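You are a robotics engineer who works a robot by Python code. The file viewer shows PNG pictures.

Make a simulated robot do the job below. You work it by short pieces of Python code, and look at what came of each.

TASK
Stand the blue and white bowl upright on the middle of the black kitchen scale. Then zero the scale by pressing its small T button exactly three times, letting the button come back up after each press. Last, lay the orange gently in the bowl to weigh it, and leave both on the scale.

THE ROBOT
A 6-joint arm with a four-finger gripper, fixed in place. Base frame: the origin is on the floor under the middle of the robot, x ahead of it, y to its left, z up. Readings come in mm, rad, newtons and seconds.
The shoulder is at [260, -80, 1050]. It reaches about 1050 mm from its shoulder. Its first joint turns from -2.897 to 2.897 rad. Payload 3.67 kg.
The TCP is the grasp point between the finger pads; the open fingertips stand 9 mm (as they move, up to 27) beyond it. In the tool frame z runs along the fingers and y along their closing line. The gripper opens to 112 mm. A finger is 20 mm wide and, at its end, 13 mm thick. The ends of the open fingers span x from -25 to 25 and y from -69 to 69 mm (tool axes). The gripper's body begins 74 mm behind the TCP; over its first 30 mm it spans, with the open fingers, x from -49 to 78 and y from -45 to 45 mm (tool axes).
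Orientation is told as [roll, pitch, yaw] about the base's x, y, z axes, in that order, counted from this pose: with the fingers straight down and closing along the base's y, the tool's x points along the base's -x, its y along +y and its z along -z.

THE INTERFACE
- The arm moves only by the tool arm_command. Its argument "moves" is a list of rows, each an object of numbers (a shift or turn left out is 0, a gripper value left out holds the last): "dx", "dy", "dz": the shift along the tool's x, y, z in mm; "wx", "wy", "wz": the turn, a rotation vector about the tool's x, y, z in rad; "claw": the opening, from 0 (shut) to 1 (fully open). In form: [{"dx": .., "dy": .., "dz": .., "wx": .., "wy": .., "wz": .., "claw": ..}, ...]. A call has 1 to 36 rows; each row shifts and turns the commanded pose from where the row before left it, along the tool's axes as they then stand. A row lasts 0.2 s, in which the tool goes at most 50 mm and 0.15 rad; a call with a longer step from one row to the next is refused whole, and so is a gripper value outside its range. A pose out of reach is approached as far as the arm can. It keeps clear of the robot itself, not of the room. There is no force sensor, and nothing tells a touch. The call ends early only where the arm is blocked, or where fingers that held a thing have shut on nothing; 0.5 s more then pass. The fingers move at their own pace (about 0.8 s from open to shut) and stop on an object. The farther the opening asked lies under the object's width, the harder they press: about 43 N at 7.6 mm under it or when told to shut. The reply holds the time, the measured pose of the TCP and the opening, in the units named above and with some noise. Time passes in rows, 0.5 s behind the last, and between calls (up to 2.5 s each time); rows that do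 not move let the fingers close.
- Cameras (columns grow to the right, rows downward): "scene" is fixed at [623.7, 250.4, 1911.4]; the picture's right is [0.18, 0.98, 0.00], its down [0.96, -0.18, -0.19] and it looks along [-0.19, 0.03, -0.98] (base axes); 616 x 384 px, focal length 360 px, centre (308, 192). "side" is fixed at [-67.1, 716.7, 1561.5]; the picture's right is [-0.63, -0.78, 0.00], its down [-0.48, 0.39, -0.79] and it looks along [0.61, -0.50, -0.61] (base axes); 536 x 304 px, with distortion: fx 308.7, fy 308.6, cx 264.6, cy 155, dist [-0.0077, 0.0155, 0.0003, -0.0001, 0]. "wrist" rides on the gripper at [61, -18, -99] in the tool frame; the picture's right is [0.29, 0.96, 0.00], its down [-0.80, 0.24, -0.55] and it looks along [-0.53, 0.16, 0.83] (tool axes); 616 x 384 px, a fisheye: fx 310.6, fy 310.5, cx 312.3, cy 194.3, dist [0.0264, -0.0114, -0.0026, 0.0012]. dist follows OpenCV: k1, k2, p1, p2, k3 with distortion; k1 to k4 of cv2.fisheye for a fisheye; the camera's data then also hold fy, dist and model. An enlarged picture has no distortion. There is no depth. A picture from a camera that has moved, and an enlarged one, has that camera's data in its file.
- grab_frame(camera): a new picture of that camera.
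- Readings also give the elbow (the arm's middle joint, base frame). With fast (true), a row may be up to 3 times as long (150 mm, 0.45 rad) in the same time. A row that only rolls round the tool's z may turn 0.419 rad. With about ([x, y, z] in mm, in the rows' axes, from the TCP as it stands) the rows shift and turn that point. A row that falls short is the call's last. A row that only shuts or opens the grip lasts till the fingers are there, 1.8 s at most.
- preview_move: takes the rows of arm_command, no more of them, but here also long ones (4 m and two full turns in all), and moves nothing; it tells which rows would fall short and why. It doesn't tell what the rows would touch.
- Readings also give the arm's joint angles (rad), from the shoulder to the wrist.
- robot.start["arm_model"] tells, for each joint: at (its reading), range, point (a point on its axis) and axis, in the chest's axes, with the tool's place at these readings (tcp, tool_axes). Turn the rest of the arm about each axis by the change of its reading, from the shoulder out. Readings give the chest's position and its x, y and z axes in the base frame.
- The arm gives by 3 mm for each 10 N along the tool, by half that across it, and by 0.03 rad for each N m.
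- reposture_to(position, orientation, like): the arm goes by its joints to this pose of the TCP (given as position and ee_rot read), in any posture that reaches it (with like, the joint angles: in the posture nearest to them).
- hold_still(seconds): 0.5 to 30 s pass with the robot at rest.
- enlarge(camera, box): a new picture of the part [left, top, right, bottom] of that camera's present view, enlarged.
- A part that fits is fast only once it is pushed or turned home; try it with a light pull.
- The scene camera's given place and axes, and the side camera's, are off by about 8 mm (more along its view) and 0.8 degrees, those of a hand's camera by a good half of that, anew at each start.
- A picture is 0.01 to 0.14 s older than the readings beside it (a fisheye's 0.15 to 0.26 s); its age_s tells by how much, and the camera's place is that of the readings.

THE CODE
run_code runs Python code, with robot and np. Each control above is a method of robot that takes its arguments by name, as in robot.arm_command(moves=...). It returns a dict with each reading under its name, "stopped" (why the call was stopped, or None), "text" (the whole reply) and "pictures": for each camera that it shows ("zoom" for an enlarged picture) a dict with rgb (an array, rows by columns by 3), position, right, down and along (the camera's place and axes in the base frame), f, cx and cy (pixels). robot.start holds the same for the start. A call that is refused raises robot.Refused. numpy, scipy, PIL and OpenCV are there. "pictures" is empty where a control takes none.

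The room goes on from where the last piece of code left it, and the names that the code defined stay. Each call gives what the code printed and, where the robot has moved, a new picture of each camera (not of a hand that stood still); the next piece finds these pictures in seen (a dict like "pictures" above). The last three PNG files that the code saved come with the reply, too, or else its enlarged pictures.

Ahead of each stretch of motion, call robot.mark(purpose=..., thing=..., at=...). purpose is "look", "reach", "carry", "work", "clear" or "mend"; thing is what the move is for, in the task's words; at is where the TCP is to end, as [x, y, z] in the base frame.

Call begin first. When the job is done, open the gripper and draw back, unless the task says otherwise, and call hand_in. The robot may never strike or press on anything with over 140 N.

Request:
begin()

```text
The code runs in /workdir/runs/start0.
time_s: 0.0
position: [477.2, 182.2, 1179.9]
ee_rot: [0.0, 0.002, -0.001]
opening: 112.0
joint angles: [-1.084, -0.192, 0.0, 2.018, 0.0, 1.316, 1.084]
elbow: [241.9, -117.6, 1471.5]
chest position: [260.6, -0.1, 1048.8]
chest axes: [[1.0, 0.0, -0.0012], [0.0, 1.0, 0.0], [0.0012, 0.0, 1.0]]
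at 0 s; pictures: scene, wrist, side
```

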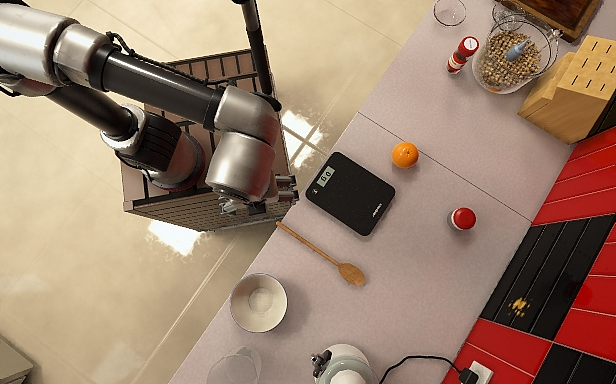

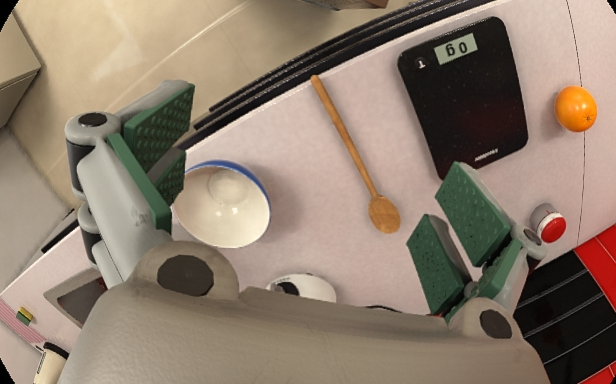

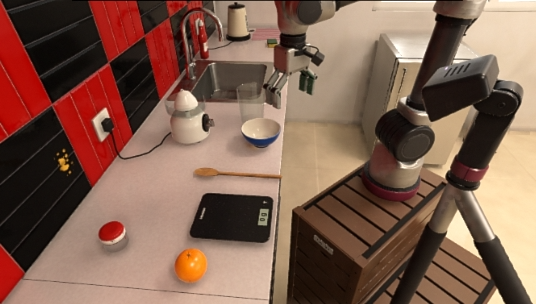

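```python
from PIL import Image
import cv2
S=robot.start
print({k:v for k,v in S.items() if k not in('pictures',)})
for c,p in S['pictures'].items():
    print(c,{k:v for k,v in p.items() if k!='rgb'})
Z={}
def zoom(cam,box,name):
    r=robot.enlarge(camera=cam,box=box)
    p=r['pictures']['zoom']; Z[name]=p
    Image.fromarray(p['rgb']).save(name+'.png')
    print(name,p['rgb'].shape,{k:v for k,v in p.items() if k!='rgb'})
    return p
zoom('scene',[295,130,435,245],'sc_scale')
zoom('scene',[200,260,320,384],'sc_bowl')
zoom('side',[225,75,305,160],'sd_bowl')
```

```text
{'stopped': None, 'text': 'time_s: 0.0\nposition: [477.2, 182.2, 1179.9]\nee_rot: [0.0, 0.002, -0.001]\nopening: 112.0\njoint angles: [-1.084, -0.192, 0.0, 2.018, 0.0, 1.316, 1.084]\nelbow: [241.9, -117.6, 1471.5]\nchest position: [260.6, -0.1, 1048.8]\nchest axes: [[1.0, 0.0, -0.0012], [0.0, 1.0, 0.0], [0.0012, 0.0, 1.0]]', 'time_s': 0.0, 'position': [477.2, 182.2, 1179.9], 'ee_rot': [0.0, 0.002, -0.001], 'opening': 112.0, 'joint angles': [-1.084, -0.192, 0.0, 2.018, 0.0, 1.316, 1.084], 'elbow': [241.9, -117.6, 1471.5], 'chest position': [260.6, -0.1, 1048.8], 'chest axes': [[1.0, 0.0, -0.0012], [0.0, 1.0, 0.0], [0.0012, 0.0, 1.0]], 'arm_model': {'at': [-1.08455, -0.19181, 0.0, 2.01743, 0.00035, 1.31563, 1.08402], 'range': [[-2.86234, 2.86234], [-1.46608, 2.05949], [0.0, 0.0], [0.03491, 2.56563], [-2.86234, 2.86234], [-2.00713, 2.00713], [-3.00197, 3.00197]], 'point': [[-1.0, -80.0, -148.9], [-1.2, -80.0, 1.1], [-12.7, -101.5, 125.9], [-21.1, -116.8, 424.9], [38.0, -4.9, 433.4], [214.7, 181.6, 369.1], [214.8, 181.6, 299.1]], 'axis': [[0.0012, 0.0, -1.0], [-0.8841, 0.4674, -0.001], [0.0, 0.0, 0.0], [-0.8841, 0.4674, -0.001], [0.4526, 0.8555, -0.2515], [-0.884, 0.4674, -0.0006], [0.001, 0.0006, -1.0]], 'slides':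 [False, False, False, False, False, False, False], 'tcp': [214.9, 181.7, 132.6], 'tool_axes': [[-1.0, -0.0005, -0.001], [-0.0005, 1.0, 0.0005], [0.001, 0.0006, -1.0]]}}
scene {'position': array([ 623.7,  250.4, 1911.4]), 'right': array([0.1846, 0.9828, 0.    ]), 'down': array([ 0.965 , -0.1813, -0.1893]), 'along': array([-0.186 ,  0.0349, -0.9819]), 'f': 360.2, 'cx': 308.0, 'cy': 192.0, 'age_s': 0.095}
wrist {'position': array([ 416.4,  165.1, 1279.7]), 'right': array([-2.877e-01,  9.578e-01,  8.000e-04]), 'down': array([0.7989, 0.2395, 0.5518]), 'along': array([ 0.5282,  0.1594, -0.834 ]), 'f': 310.6, 'cx': 312.3, 'cy': 194.3, 'fy': 310.5, 'dist': array([ 0.0264, -0.0114, -0.0026,  0.0012]), 'model': 'fisheye', 'age_s': 0.194}
side {'position': array([ -67.1,  716.7, 1561.5]), 'right': array([-0.6304, -0.7763,  0.    ]), 'down': array([-0.4753,  0.386 , -0.7906]), 'along': array([ 0.6137, -0.4984, -0.6123]), 'f': 308.7, 'cx': 264.6, 'cy': 155.0, 'fy': 308.6, 'dist': array([-0.0077,  0.0155,  0.0003, -0.0001,  0.    ]), 'model': 'radial', 'age_s': 0.106}
sc_scale (384, 616, 3) {'position': array([ 623.7,  250.4, 1911.4]), 'right': array([0.1846, 0.9828, 0.    ]), 'down': array([ 0.965 , -0.1813, -0.1893]), 'along': array([-0.186 ,  0.0349, -0.9819]), 'f': 1202.7, 'cx': 117.7, 'cy': 207.0, 'age_s': 0.095}
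sc_bowl (384, 616, 3) {'position': array([ 623.7,  250.4, 1911.4]), 'right': array([0.1846, 0.9828, 0.    ]), 'down': array([ 0.965 , -0.1813, -0.1893]), 'along': array([-0.186 ,  0.0349, -0.9819]), 'f': 1115.4, 'cx': 456.6, 'cy': -210.6, 'age_s': 0.095}
sd_bowl (306, 536, 3) {'position': array([ -67.1,  716.7, 1561.5]), 'right': array([-0.6304, -0.7763,  0.    ]), 'down': array([-0.4753,  0.386 , -0.7906]), 'along': array([ 0.6137, -0.4984, -0.6123]), 'f': 1110.8, 'cx': 266.5, 'cy': 288.2, 'age_s': 0.106}
at 0 s; pictures: sc_scale.png, sc_bowl.png, sd_bowl.png
```

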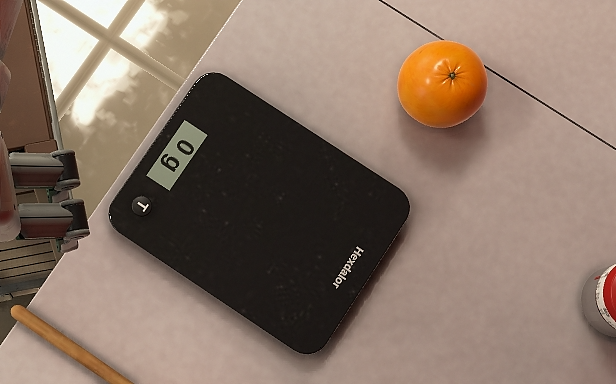

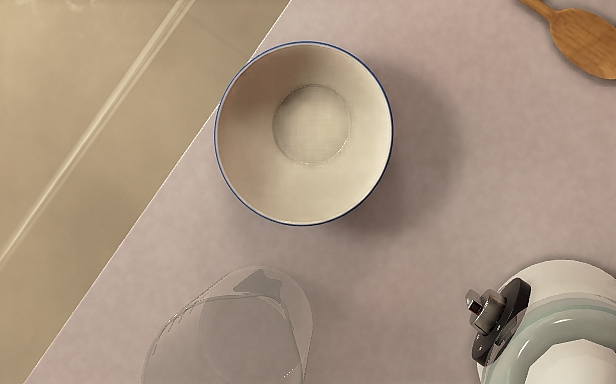

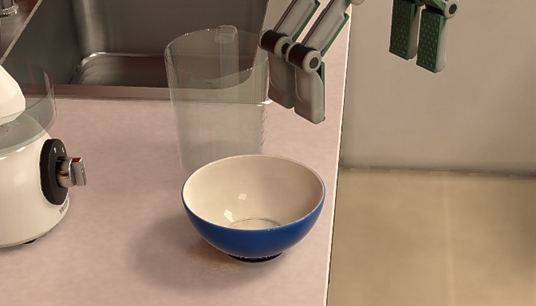

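```python
zoom('side',[165,180,290,290],'sd_scale')
zoom('wrist',[385,5,605,195],'wr_scale')
zoom('wrist',[160,145,290,260],'wr_bowl')
```

```text
sd_scale (306, 536, 3) {'position': array([ -67.1,  716.7, 1561.5]), 'right': array([-0.6304, -0.7763,  0.    ]), 'down': array([-0.4753,  0.386 , -0.7906]), 'along': array([ 0.6137, -0.4984, -0.6123]), 'f': 858.6, 'cx': 371.1, 'cy': -69.7, 'age_s': 0.106}
wr_scale (616, 616, 3) {'position': array([ 416.4,  165.1, 1279.7]), 'right': array([-2.877e-01,  9.578e-01,  8.000e-04]), 'down': array([0.7989, 0.2395, 0.5518]), 'along': array([ 0.5282,  0.1594, -0.834 ]), 'f': 426.7, 'cx': -101.8, 'cy': 539.3, 'age_s': 0.194}
wr_bowl (616, 616, 3) {'position': array([ 416.4,  165.1, 1279.7]), 'right': array([-2.877e-01,  9.578e-01,  8.000e-04]), 'down': array([0.7989, 0.2395, 0.5518]), 'along': array([ 0.5282,  0.1594, -0.834 ]), 'f': 1319.4, 'cx': 710.7, 'cy': 268.9, 'age_s': 0.194}
at 0 s; pictures: sd_scale.png, wr_scale.png, wr_bowl.png
```

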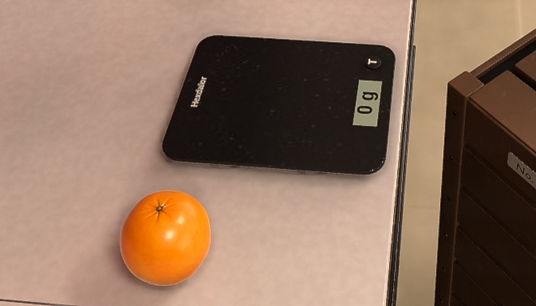

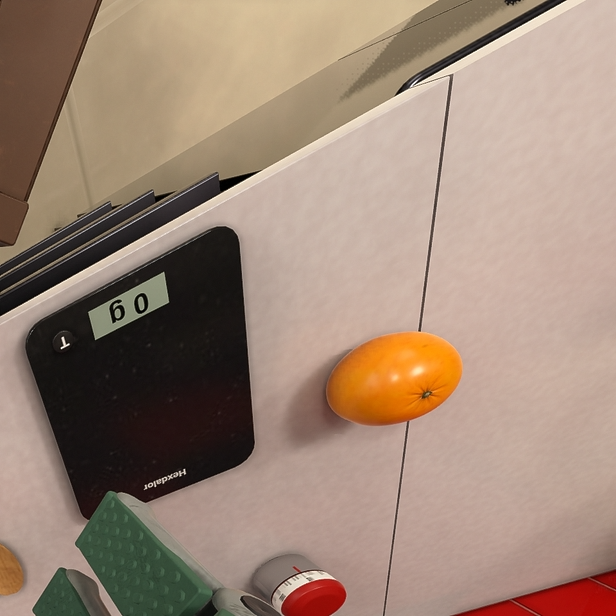

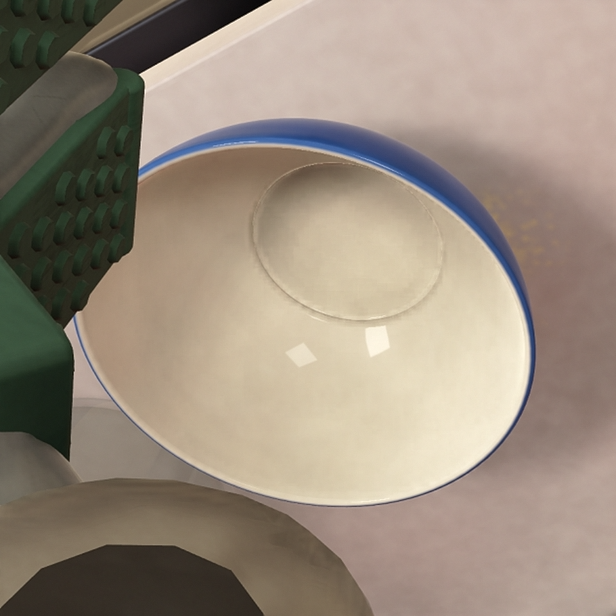

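```python
from scipy.optimize import least_squares
from scipy.spatial.transform import Rotation as Ro
def axes(p): return np.array([p['right'],p['down'],p['along']],float).T
def ray(p,u,v):
    fy=p.get('fy',p['f'])
    if p.get('model') is not None and p.get('dist') is not None:
        K=np.array([[p['f'],0,p['cx']],[0,fy,p['cy']],[0,0,1.]])
        pt=np.array([[[u,v]]],float)
        if p['model']=='fisheye': x,y=cv2.fisheye.undistortPoints(pt,K,np.array(p['dist']))[0,0]
        else: x,y=cv2.undistortPoints(pt,K,np.array(p['dist']))[0,0]
    else: x,y=(u-p['cx'])/p['f'],(v-p['cy'])/fy
    d=axes(p)@np.array([x,y,1.]); return np.array(p['position'],float),d/np.linalg.norm(d)
def tri(rs):
    A=np.zeros((3,3));b=np.zeros(3)
    for o,d in rs:
        M=np.eye(3)-np.outer(d,d);A+=M;b+=M@o
    X=np.linalg.solve(A,b)
    return X,[round(float(np.linalg.norm(np.cross(X-o,d))),1) for o,d in rs]
def onz(p,u,v,z):
    o,d=ray(p,u,v); return o+d*(z-o[2])/d[2]
np.set_printoptions(precision=1,suppress=True)
F={'T':[('sc_scale',141.5,206.5),('sd_scale',373,61.5),('wr_scale',65,343)],
'd1':[('sc_scale',185,120),('sd_scale',376.5,127),('wr_scale',165,272)],
'd2':[('sc_scale',207.5,135),('sd_scale',352.5,125.5),('wr_scale',169,302)],
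'd3':[('sc_scale',169,191),('sd_scale',358.5,80),('wr_scale',96,339.5)],
'd4':[('sc_scale',146,175),('sd_scale',381.5,81),('wr_scale',88,311.5)],
'stem':[('sc_scale',452,75),('sd_scale',160,208.5),('wr_scale',426,394.5)],
}
for k,v in F.items(): print(k,*tri([ray(Z[n],a,b) for n,a,b in v]), tri([ray(Z[n],a,b) for n,a,b in v[:2]]))
zoom('scene',[300,150,364,214],'sc_disp')
zoom('side',[235,190,290,245],'sd_disp')
zoom('wrist',[400,15,500,90],'wr_disp')
```

```text
T [432.1 311.5 888.7] [4.6, 3.2, 5.7] (array([432.5, 307.8, 882.6]), [0.4, 0.4])
d1 [363.3 363.2 885.6] [3.6, 3.2, 5.3] (array([362.6, 360.4, 880.6]), [0.4, 0.4])
d2 [380.1 379.9 884.7] [3.4, 2.9, 4.8] (array([379.5, 377.4, 879.9]), [0.5, 0.5])
d3 [422.7 337.6 885.3] [4.2, 2.4, 4.7] (array([423.1, 334.6, 879.9]), [0.9, 0.9])
d4 [405.7 320.2 886. ] [3.9, 2.2, 4.5] (array([405.7, 317.4, 881.4]), [0.9, 0.9])
stem [379.9 585.3 936. ] [2.0, 3.5, 4.8] (array([378.5, 584.5, 932. ]), [0.1, 0.1])
sc_disp (384, 616, 3) {'position': array([ 623.7,  250.4, 1911.4]), 'right': array([0.2, 1. , 0. ]), 'down': array([ 1. , -0.2, -0.2]), 'along': array([-0.2,  0. , -1. ]), 'f': 2161.1, 'cx': 164.0, 'cy': 252.0, 'age_s': 0.095}
sd_disp (306, 536, 3) {'position': array([ -67.1,  716.7, 1561.5]), 'right': array([-0.6, -0.8,  0. ]), 'down': array([-0.5,  0.4, -0.8]), 'along': array([ 0.6, -0.5, -0.6]), 'f': 1718.4, 'cx': 279.5, 'cy': -195.0, 'age_s': 0.106}
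wr_disp (616, 616, 3) {'position': array([ 416.4,  165.1, 1279.7]), 'right': array([-0.3,  1. ,  0. ]), 'down': array([0.8, 0.2, 0.6]), 'along': array([ 0.5,  0.2, -0.8]), 'f': 1274.3, 'cx': -382.7, 'cy': 1012.9, 'age_s': 0.194}
at 0 s; pictures: sc_disp.png, sd_disp.png, wr_disp.png
```

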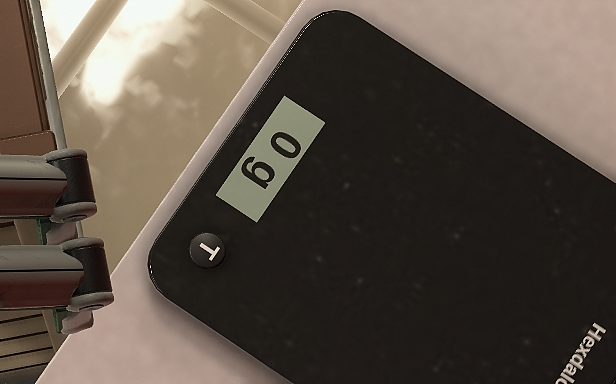

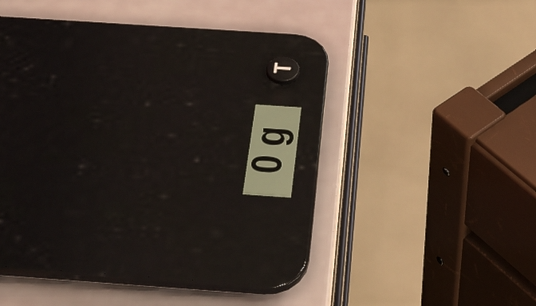

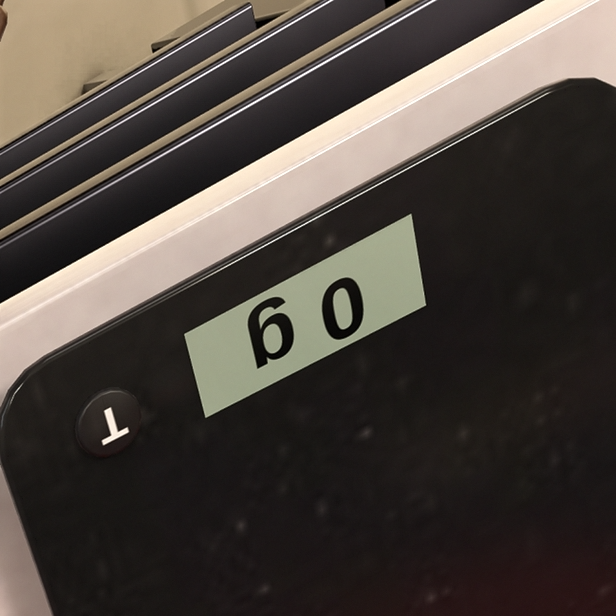

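```python
np.set_printoptions(precision=3,suppress=True)
def zoom(cam,box,name,save=True):
    r=robot.enlarge(camera=cam,box=box)
    p=r['pictures']['zoom']; p['cam']=cam; Z[name]=p
    if save: Image.fromarray(p['rgb']).save(name+'.png')
    return p
for n in Z: Z[n]['cam']={'sc':'scene','sd':'side','wr':'wrist'}[n[:2]]
for c in S['pictures']:
    Z[c+'0']=dict(S['pictures'][c],cam=c)
def big(name,s=2,box=None,out=None):
    im=Image.fromarray(Z[name]['rgb'])
    if box: im=im.crop(box)
    im.resize((im.width*s,im.height*s),Image.BICUBIC).save((out or name+'_big')+'.png')
zoom('scene',[226,270,290,334],'sc_bowl2',0);big('sc_bowl2')
zoom('side',[235,108,286,159],'sd_bowl2',0);big('sd_bowl2')
zoom('side',[255,35,335,115],'sd_grip',0);big('sd_grip')
```

```text
at 0 s; pictures: sc_bowl2_big.png, sd_bowl2_big.png, sd_grip_big.png
```

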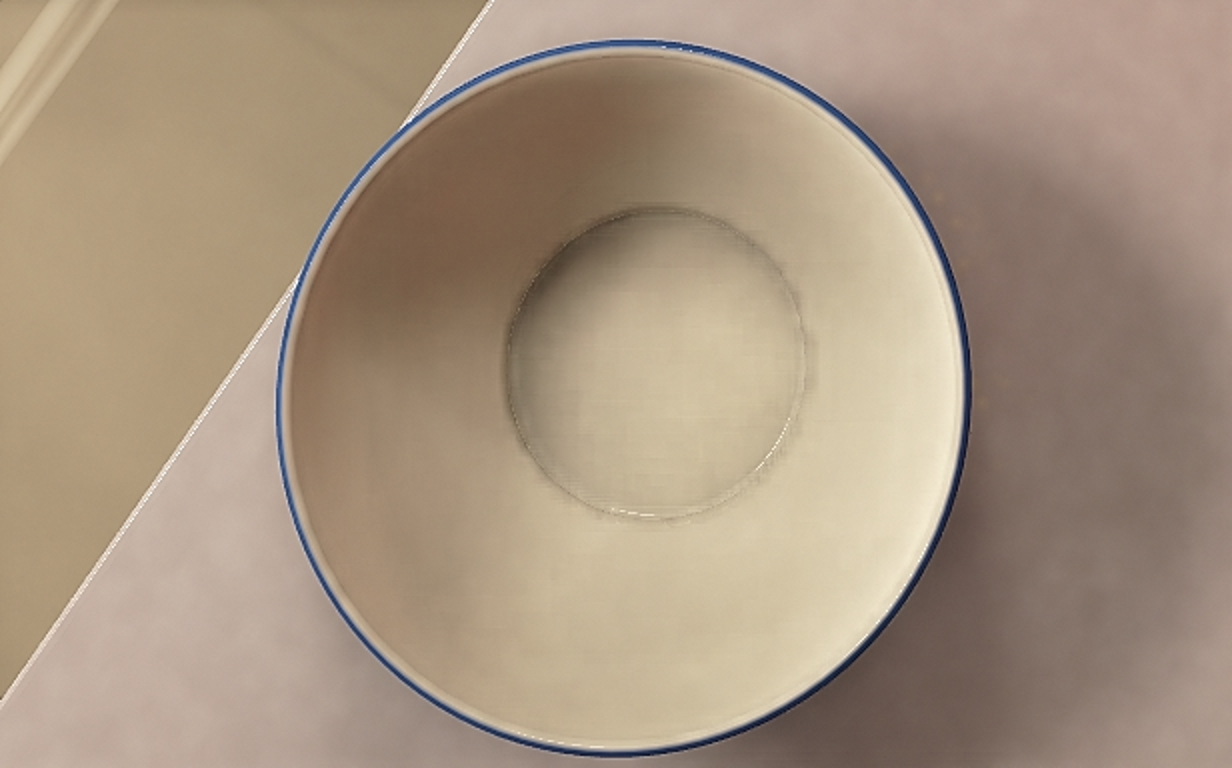

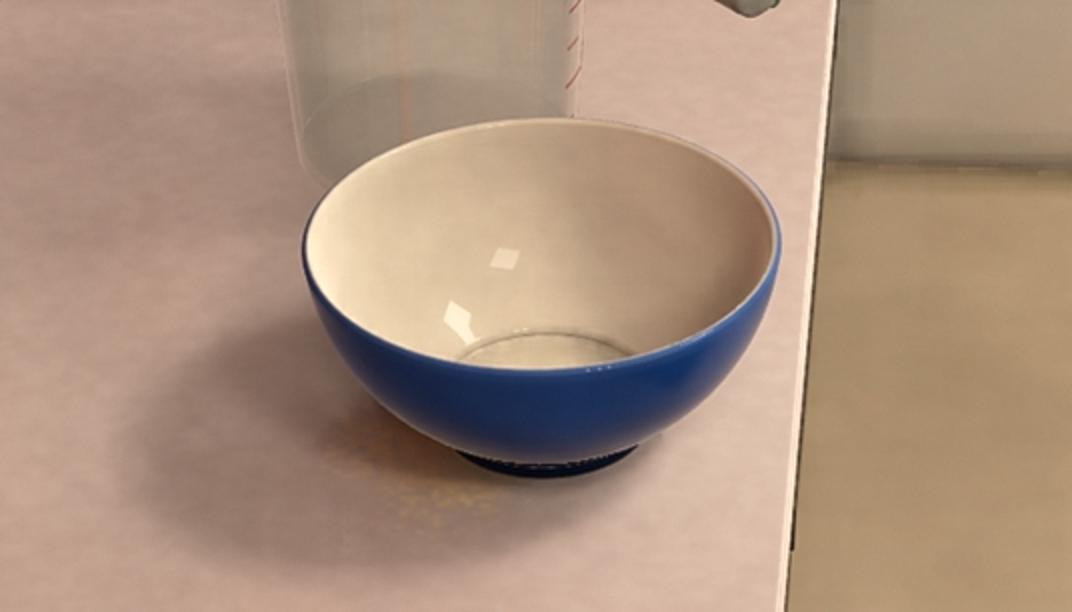

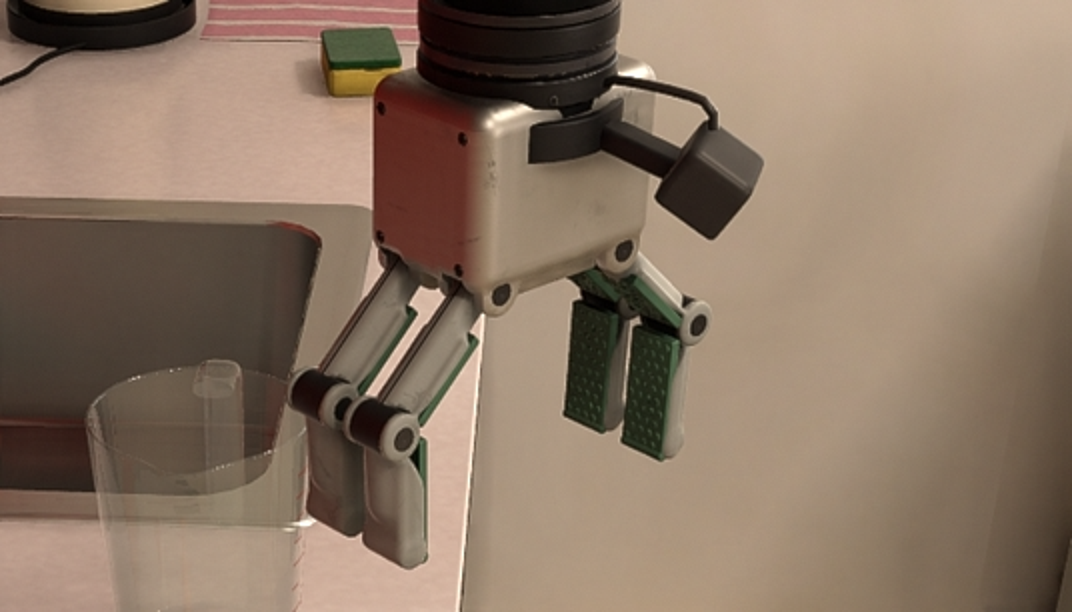

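```python
from scipy.ndimage import map_coordinates
def rim_pts(name,c,angs,rmin,rmax):
    im=Z[name]['rgb'].astype(float); b=im[...,2]-im[...,0]
    out=[]
    for a in np.radians(angs):
        r=np.arange(rmin,rmax,0.25); u=c[0]+r*np.cos(a); v=c[1]+r*np.sin(a)
        s=map_coordinates(b,[v,u],order=1,cval=-100)
        i=np.nonzero(s>5)[0]
        if len(i): out.append((u[i[0]],v[i[0]]))
    return np.array(out)
RIM={}
RIM['sc_bowl2']=rim_pts('sc_bowl2',(312,199),np.arange(0,360,15),150,200)
RIM['wr_bowl']=rim_pts('wr_bowl',(305,325),np.arange(-130,170,12),120,270)
RIM['sd_bowl2']=np.vstack([rim_pts('sd_bowl2',(271,122),np.arange(10,171,16),40,130),np.array([(545,118),(400,145),(690,141),(306,250),(777,240)])/2-0.25])
for n in RIM:
    im=Z[n]['rgb'].copy()
    for u,v in RIM[n]: cv2.circle(im,(int(round(u)),int(round(v))),2,(255,0,0),-1)
    Image.fromarray(im).save('chk_'+n+'.png')
F={'T':[('sc_disp',208,250),('sd_disp',283,68),('wr_disp',111,425)],
'd1':[('sc_disp',285,96),('sd_disp',291,197.5),('wr_disp',411.5,213.5)],
'd2':[('sc_disp',325,122),('sd_disp',242.5,194.5),('wr_disp',426,305)],
'd3':[('sc_disp',256.5,222),('sd_disp',255,104),('wr_disp',205,417.5)],
'd4':[('sc_disp',215.5,195.5),('sd_disp',301,107),('wr_disp',184,334)],
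'stem':[('sc_scale',452,75),('sd_scale',160,208.5),('wr_scale',426,394.5)],
}
def Rtool(rot): return Ro.from_euler('xyz',rot).as_matrix()@np.diag([-1.,1,-1])
CAMS=['scene','side','wrist']
CAL={c:np.zeros(6) for c in CAMS}
def corr(p,cal=None):
    e=(cal or CAL)[p['cam']]; A=axes(p)
    U,_,Vt=np.linalg.svd(A); A=U@Vt
    A2=A@Ro.from_rotvec(e[3:]).as_matrix()
    q=dict(p); q['position']=np.array(p['position'])+A@e[:3]; q['right'],q['down'],q['along']=A2.T
    return q
def proj(p,X):
    X=np.atleast_2d(X); c=(X-p['position'])@axes(p)
    fy=p.get('fy',p['f'])
    x=c[:,0]/c[:,2];y=c[:,1]/c[:,2]
    if p.get('model')=='fisheye':
        rr=np.hypot(c[:,0],c[:,1]); th=np.arctan2(rr,c[:,2]); k=p['dist']
        td=th*(1+k[0]*th**2+k[1]*th**4+k[2]*th**6+k[3]*th**8); x=td*c[:,0]/rr;y=td*c[:,1]/rr
    return np.c_[p['f']*x+p['cx'],fy*y+p['cy']]
def bundle(F,RIMS,extra=None,verbose=True):
    keys=list(F); rk=list(RIMS)
    x0=[CAL[c] for c in CAMS]+[tri([ray(corr(Z[n]),a,b) for n,a,b in F[k]])[0] for k in keys]+[RIMS[k]['init'] for k in rk]
    x0=np.concatenate(x0)
    def unpack(x):
        cal={c:x[6*i:6*i+6] for i,c in enumerate(CAMS)}
        P={k:x[18+3*i:21+3*i] for i,k in enumerate(keys)}
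        o=18+3*len(keys)
        C={k:x[o+4*i:o+4*i+4] for i,k in enumerate(rk)}
        return cal,P,C
    def res(x):
        cal,P,C=unpack(x); r=[]; cc={}
        def g(n):
            if n not in cc: cc[n]=corr(Z[n],cal)
            return cc[n]
        for c in CAMS:
            s=0.55 if c=='wrist' else 1
            r+=list(cal[c]/(s*np.array([4.6,4.6,8,0.008,0.008,0.008])))
        for k in keys:
            for n,a,b in F[k]:
                o,d=ray(g(n),a,b); r+=list(np.cross(P[k]-o,d)/0.6)
        for k in rk:
            for n,pts in RIMS[k]['pts'].items():
                for u,v in pts:
                    X=onz(g(n),u,v,C[k][2]); r.append((np.hypot(*(X[:2]-C[k][:2]))-C[k][3])/(0.5*np.sqrt(len(pts)/4)))
        ds=[P[k][2] for k in('d1','d2','d3','d4')]
        r+=list((np.array(ds)-np.mean(ds))/0.2)
        if extra: r+=list(extra(cal,P,C,g))
        return np.array(r)
    s=least_squares(res,x0,x_scale='jac')
    sd=np.sqrt(np.diag(np.linalg.inv(s.jac.T@s.jac)))
    cal,P,C=unpack(s.x); scal,sP,sC=unpack(sd)
    if verbose:
        print('cost',s.cost,len(s.fun))
        for c in CAMS: print(c,cal[c])
        for k in P: print(k,P[k].round(1),sP[k].round(1))
        for k in C: print(k,C[k].round(1),sC[k].round(1))
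    return cal,P,C
RIMS={'rim0':{'init':np.array([720,100,930,75.]),'pts':RIM}}
CAL,P,C=bundle(F,RIMS)
```

```text
cost 6.627465037986424 132
scene [ 2.003 -0.402  5.317  0.001  0.005  0.002]
side [-1.232  2.489 -0.287  0.003 -0.001  0.016]
wrist [-1.248  0.495 -2.918 -0.     0.001 -0.004]
T [432.7 315.  887.6] [3.1 2.8 5.1]
d1 [364.  366.6 885.2] [3.  2.9 5.1]
d2 [380.8 383.5 885.2] [3.  2.9 5.1]
d3 [423.4 340.9 885.2] [3.1 2.8 5.1]
d4 [406.5 324.  885.2] [3.  2.8 5.1]
stem [380.9 588.7 937.7] [3.1 3.9 4.8]
rim0 [702.  111.5 935.   73.3] [4.1 3.  4.9 0.6]
at 0 s; pictures: chk_sc_bowl2.png, chk_wr_bowl.png, chk_sd_bowl2.png
```

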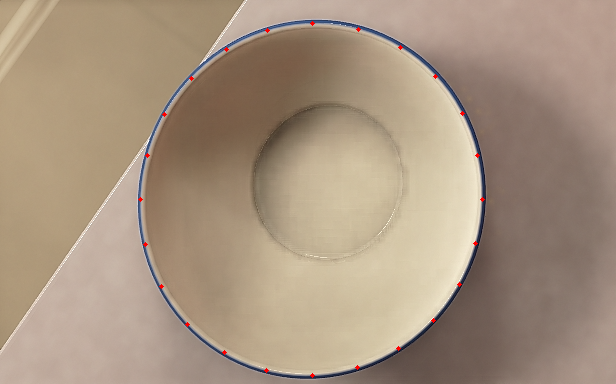

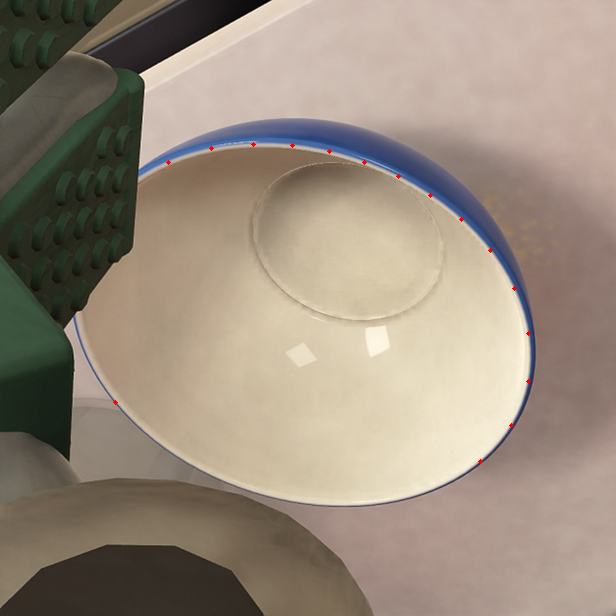

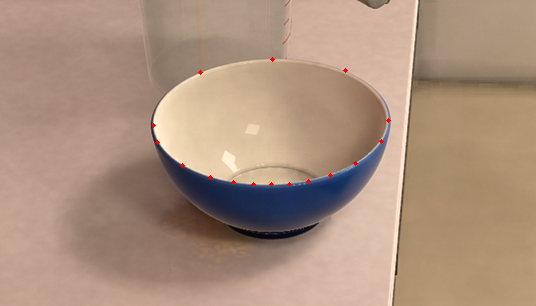

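```python
g=lambda n:corr(Z[n])
zt=885.2
# scale edges
E={'left':[(118,231),(296,351)],'right':[(226,75),(402,192)],'front':[(111,207),(196,80)],'back':[(408,218),(325,346)]}
EE={k:np.array([onz(g('sc_scale'),u,v,zt) for u,v in e]) for k,e in E.items()}
for k,e in EE.items(): print(k,e.round(1).tolist(),np.degrees(np.arctan2(*(e[1]-e[0])[1::-1])))
a=np.radians(45); ua=np.array([np.cos(a),np.sin(a),0]); ub=np.array([-np.sin(a),np.cos(a),0])
for k,e in EE.items(): print(k,e@ua,e@ub)
print('T',P['T']@ua,P['T']@ub)
# bowl foot
cb=C['rim0']
sd=g('sd_bowl2')
for z in (860,865,870): print(z,[round(np.hypot(*(onz(sd,u/2,v/2,z)[:2]-cb[:2])),1) for u,v in[(460,455),(500,472),(545,477),(600,470),(635,450)]])
# inner floor
for z in (865,870,875,880,885):
    pts=np.array([onz(g('sc_bowl2'),u/2,v/2,z) for u,v in[(505,365),(655,208),(805,360),(655,519)]]+[onz(g('wr_bowl'),u,v,z) for u,v in[(252,225),(360,320),(443,255),(335,162)]]+[onz(sd,545/2,331/2,z)])
    print(z,np.hypot(*(pts[:,:2]-cb[:2]).T).round(1))
# profile
for u,v in [(312,290),(330,340),(360,385),(400,420),(450,447),(770,300),(745,350),(700,405),(650,440)]:
    o,d=ray(sd,u/2,v/2)
    print((u,v),[round(np.hypot(*(onz(sd,u/2,v/2,z)[:2]-cb[:2])),1) for z in range(935,870,-10)])
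# orange
for n in('sc_scale','sd_scale','wr_scale'):
    im=Z[n]['rgb'].astype(int); m=((im[...,0]-im[...,2]>100)&(im[...,2]<70)).astype(np.uint8)
    cs,_=cv2.findContours(m,cv2.RETR_EXTERNAL,cv2.CHAIN_APPROX_NONE); c=max(cs,key=cv2.contourArea)[:,0]
    c=cv2.convexHull(c)[:,0]
    Z[n]['or']=[ray(g(n),u,v) for u,v in c]
def fo(x): return [np.linalg.norm(np.cross(x[:3]-o,d))-x[3] for n in('sc_scale','sd_scale','wr_scale') for o,d in Z[n]['or']]
s=least_squares(fo,[380,585,900,36]); print('orange',s.x,np.std(s.fun))
for n in('sc_scale','sd_scale','wr_scale'):
    rr=[np.linalg.norm(np.cross(s.x[:3]-o,d)) for o,d in Z[n]['or']]; print(n,min(rr),max(rr),np.mean(rr))
OR=s.x
zoom('scene',[195,330,285,384],'sc_jug')
zoom('scene',[205,140,305,230],'sc_grip',0);big('sc_grip')
zoom('side',[165,235,225,295],'sd_or')
```

```text
left [[450.1, 290.5, 885.2], [579.4, 419.1, 885.2]] 44.85241204761291
right [[330.5, 410.5, 885.2], [462.4, 539.1, 885.2]] 44.26528722767061
front [[428.3, 288.5, 885.2], [330.1, 383.6, 885.2]] 135.94522559330656
back [[485.7, 538.9, 885.2], [579.8, 444.1, 885.2]] -45.17616551488475
left [523.705 706.021] [-112.853 -113.322]
right [523.995 708.144] [56.584 54.222]
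front [506.867 504.612] [-98.841  37.813]
back [724.475 724.065] [ 37.588 -95.958]
T 528.692835613216 -83.21103081286459
860 [np.float64(30.1), np.float64(26.2), np.float64(24.9), np.float64(27.8), np.float64(30.9)]
865 [np.float64(33.3), np.float64(32.0), np.float64(31.7), np.float64(33.4), np.float64(33.9)]
870 [np.float64(37.4), np.float64(38.2), np.float64(38.5), np.float64(39.3), np.float64(37.9)]
865 [36.3 34.1 33.2 35.4 37.6 41.6 33.8 28.7 51.1]
870 [35.5 34.4 33.6 34.7 35.9 37.9 34.1 31.4 43.6]
875 [34.8 34.7 34.  34.1 34.4 34.3 34.7 34.1 36.2]
880 [34.  35.  34.5 33.4 33.4 30.7 35.6 36.9 28.8]
885 [33.2 35.3 35.  32.8 32.7 27.2 36.8 39.8 21.4]
(312, 290) [np.float64(75.6), np.float64(72.6), np.float64(72.8), np.float64(76.1), np.float64(82.2), np.float64(90.5), np.float64(100.4)]
(330, 340) [np.float64(84.4), np.float64(76.5), np.float64(70.8), np.float64(68.0), np.float64(68.3), np.float64(71.8), np.float64(78.0)]
(360, 385) [np.float64(96.0), np.float64(85.1), np.float64(75.4), np.float64(67.4), np.float64(61.8), np.float64(59.2), np.float64(60.2)]
(400, 420) [np.float64(106.2), np.float64(93.8), np.float64(81.8), np.float64(70.7), np.float64(60.8), np.float64(53.0), np.float64(48.1)]
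(450, 447) [np.float64(114.9), np.float64(101.6), np.float64(88.4), np.float64(75.6), np.float64(63.2), np.float64(51.5), np.float64(41.3)]
(770, 300) [np.float64(79.5), np.float64(74.4), np.float64(72.1), np.float64(73.0), np.float64(76.8), np.float64(83.3), np.float64(91.8)]
(745, 350) [np.float64(89.0), np.float64(79.6), np.float64(71.9), np.float64(66.7), np.float64(64.4), np.float64(65.5), np.float64(69.7)]
(700, 405) [np.float64(104.0), np.float64(91.8), np.float64(80.2), np.float64(69.7), np.float64(60.7), np.float64(54.0), np.float64(50.5)]
(650, 440) [np.float64(114.5), np.float64(101.3), np.float64(88.3), np.float64(75.6), np.float64(63.5), np.float64(52.2), np.float64(42.6)]
orange [377.811 590.538 902.62   36.902] 0.9705148708764973
sc_scale 32.03577975970429 37.628599577516525 36.208381601117
sd_scale 35.82350202281314 38.54557396043434 37.56959840221274
wr_scale 35.92505448346388 37.832387683820606 36.882501770125
at 0 s; pictures: sc_jug.png, sc_grip_big.png, sd_or.png
```

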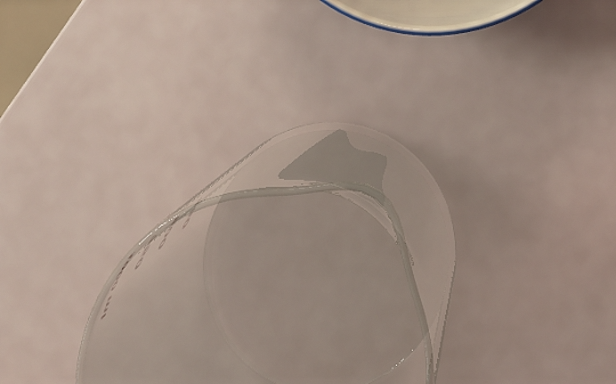

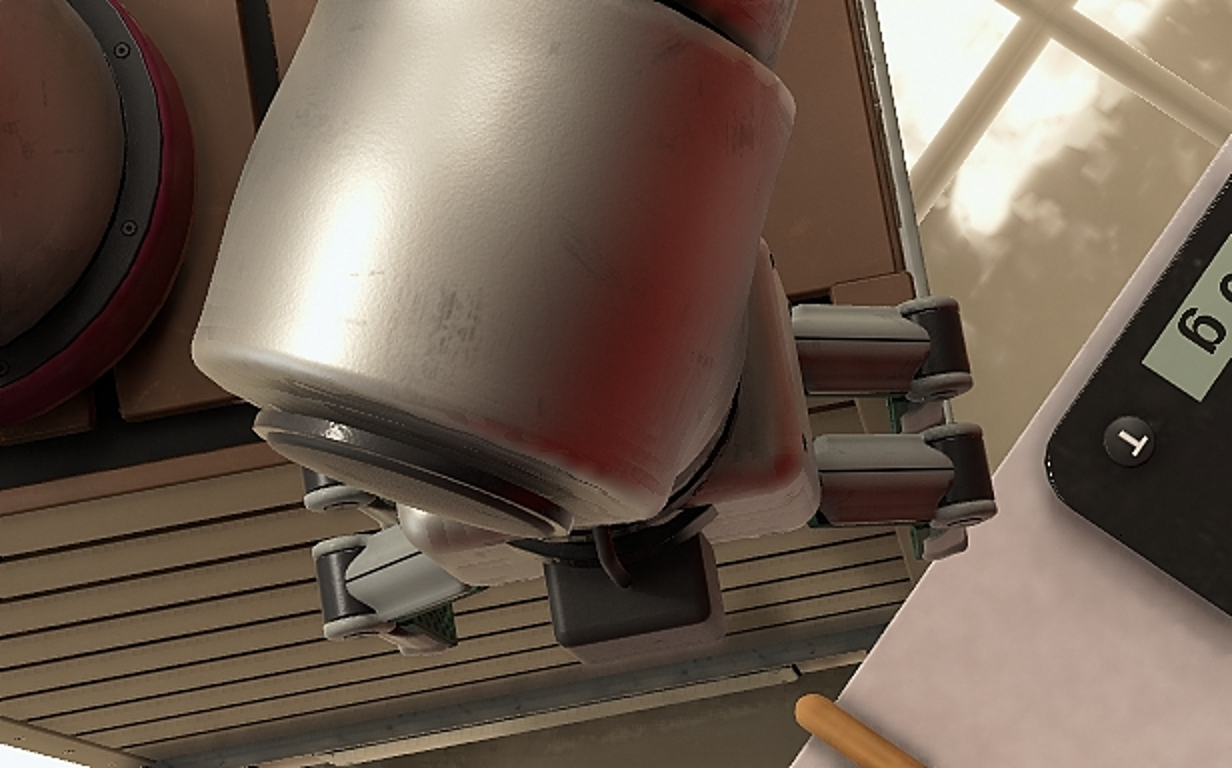

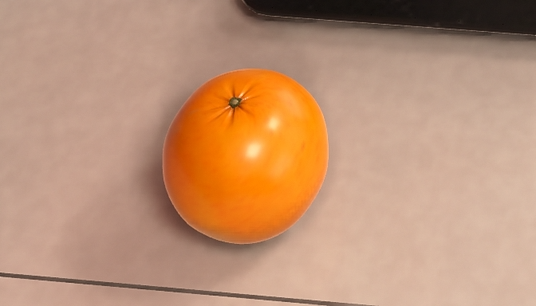

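```python
from scipy.spatial.transform import Slerp
from scipy.interpolate import BSpline
cmd={'p':np.array(S['position'],float),'R':Rtool([0,0.001,-0.0005]),'c':1.0}
last=S
def Rt(roll,pitch,yaw): return Rtool(np.radians([roll,pitch,yaw]))
def rows_from(poses):
    p,R=cmd['p'],cmd['R']; rows=[]
    for q,Q,c in poses:
        d=R.T@(q-p); w=Ro.from_matrix(R.T@Q).as_rotvec()
        row=dict(zip(['dx','dy','dz','wx','wy','wz'],map(float,[*d,*w])))
        if c is not None: row['claw']=float(c)
        rows.append(row); p,R=q,Q
    return rows
sm=lambda t:(lambda t:t*t*(3-2*t))(np.clip(t,0,1))
def path(ctrl,R1=None,n=10,claw=None,rot=(0,1),cw=(0,1),p0=None,R0=None,c0=None):
    p0=cmd['p'] if p0 is None else p0; R0=cmd['R'] if R0 is None else R0; c0=cmd['c'] if c0 is None else c0
    R1=R0 if R1 is None else R1
    pts=np.array([p0]+list(ctrl),float); k=min(2,len(pts)-1)
    t=np.r_[[0]*k,np.linspace(0,1,len(pts)-k+1),[1]*k]
    cur=BSpline(t,pts,k)(np.linspace(0,1,600)); L=np.r_[0,np.cumsum(np.linalg.norm(np.diff(cur,axis=0),axis=1))]; L/=L[-1]
    sl=Slerp([0,1],Ro.from_matrix([R0,R1])); out=[]
    for i in range(1,n+1):
        s=sm(i/n); q=np.array([np.interp(s,L,cur[:,j]) for j in range(3)])
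        fr=np.clip((s-rot[0])/(rot[1]-rot[0]),0,1); fc=np.clip((s-cw[0])/(cw[1]-cw[0]),0,1)
        out.append((q,sl(fr).as_matrix(),None if claw is None else c0+(claw-c0)*fc))
    return out
def check(poses):
    rows=rows_from(poses)
    print('n',len(rows),'max step',max(np.linalg.norm([r['dx'],r['dy'],r['dz']]) for r in rows),max(np.linalg.norm([r['wx'],r['wy'],r['wz']]) for r in rows))
    print(robot.preview_move(moves=rows)['text'])
def go(poses):
    global last
    r=robot.arm_command(moves=rows_from(poses)); last=r
    cmd['p'],cmd['R']=poses[-1][0].copy(),poses[-1][1].copy()
    for _,_,c in poses:
        if c is not None: cmd['c']=c
    print(r['text'],'\nstopped',r['stopped'])
    print('meas-cmd',np.array(r['position'])-cmd['p'],Ro.from_matrix(Rtool(r['ee_rot'])@cmd['R'].T).as_rotvec())
    return r
az=np.radians(110); Rg=Rt(-13.5,0,20)
pg=np.r_[cb[:2]+71.3*np.array([np.cos(az),np.sin(az)]),cb[2]+1]
pre=pg-65*Rg[:,2]
ps=path([pre-70*Rg[:,2],pre],Rg,n=11,claw=0.4)
check(ps)
robot.mark(purpose='reach',thing='blue and white bowl',at=pg.tolist())
r=go(ps)
```

```text
n 11 max step 37.222204492144726 0.05724902612619473
every row is in reach
time_s: 3.7
position: [670.4, 193.2, 1000.4]
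ee_rot: [-0.238, -0.003, 0.351]
opening: 43.7
joint angles: [-0.826, 0.344, 0.0, 1.943, -0.257, 0.977, 0.632]
elbow: [380.4, 53.7, 1436.2]
joints allow a turn about the tool's z of: [2.269, -3.491]
chest position: [260.9, 0.4, 1048.8]
chest axes: [[1.0, 0.0, -0.0014], [0.0, 1.0, -0.0005], [0.0014, 0.0005, 1.0]] 
stopped None
meas-cmd [-2.02   0.429  1.164] [-0.001 -0.004  0.002]
at 4 s; pictures: scene, wrist, side
```

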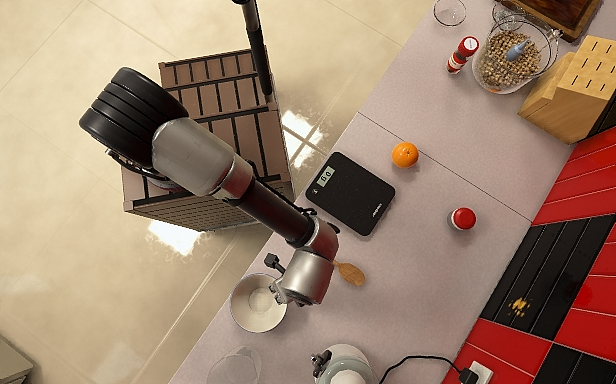

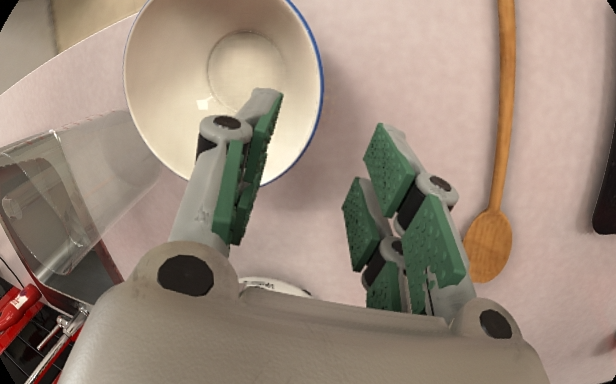

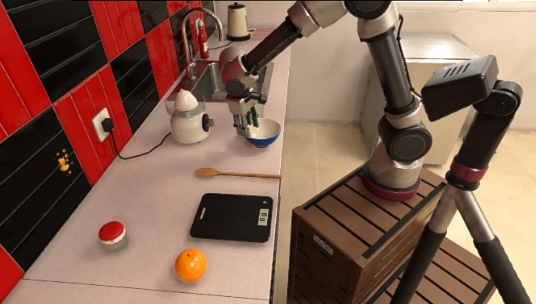

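```python
POSE={'0':(np.array(S['position']),Rtool(S['ee_rot'])),'1':(np.array(last['position']),Rtool(last['ee_rot']))}
zoom('wrist',[120,0,335,200],'wr1_bowl',0)
zoom('side',[220,85,290,155],'sd1_grip',0)
zoom('scene',[250,245,330,325],'sc1_grip',0)
def circ(c,r,n=72):
    a=np.linspace(0,2*np.pi,n,endpoint=False); return np.c_[c[0]+r*np.cos(a),c[1]+r*np.sin(a),np.full(n,c[2])]
def overlay(name,X,s=2,out=None):
    im=Image.fromarray(Z[name]['rgb']); im=np.array(im.resize((im.width*s,im.height*s),Image.BICUBIC))
    for u,v in proj(g(name),X):
        if abs(u)<1e4 and abs(v)<1e4: cv2.circle(im,(int(round((u+.5)*s-.5)),int(round((v+.5)*s-.5))),2,(255,0,0),-1)
    Image.fromarray(im).save((out or name+'_ov')+'.png')
p1,R1=POSE['1']
tips=np.array([p1+R1@np.array([x,y,25.5]) for x in(-25,-5,5,25) for y in(-21.85,21.85)])
for n in('wr1_bowl','sd1_grip','sc1_grip'): overlay(n,np.vstack([circ(cb,cb[3]),tips]))
print({k:v for k,v in Z['wr1_bowl'].items() if k!='rgb'}, seen['wrist']['position'])
```

```text
{'position': array([ 611.1,  176.9, 1102.3]), 'right': array([-0.59 ,  0.775, -0.224]), 'down': array([0.623, 0.614, 0.485]), 'along': array([ 0.514,  0.147, -0.845]), 'f': 672.6, 'cx': 559.6, 'cy': 583.7, 'age_s': 0.18, 'cam': 'wrist'} [ 611.1  176.9 1102.3]
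at 4 s; pictures: wr1_bowl_ov.png, sd1_grip_ov.png, sc1_grip_ov.png
```

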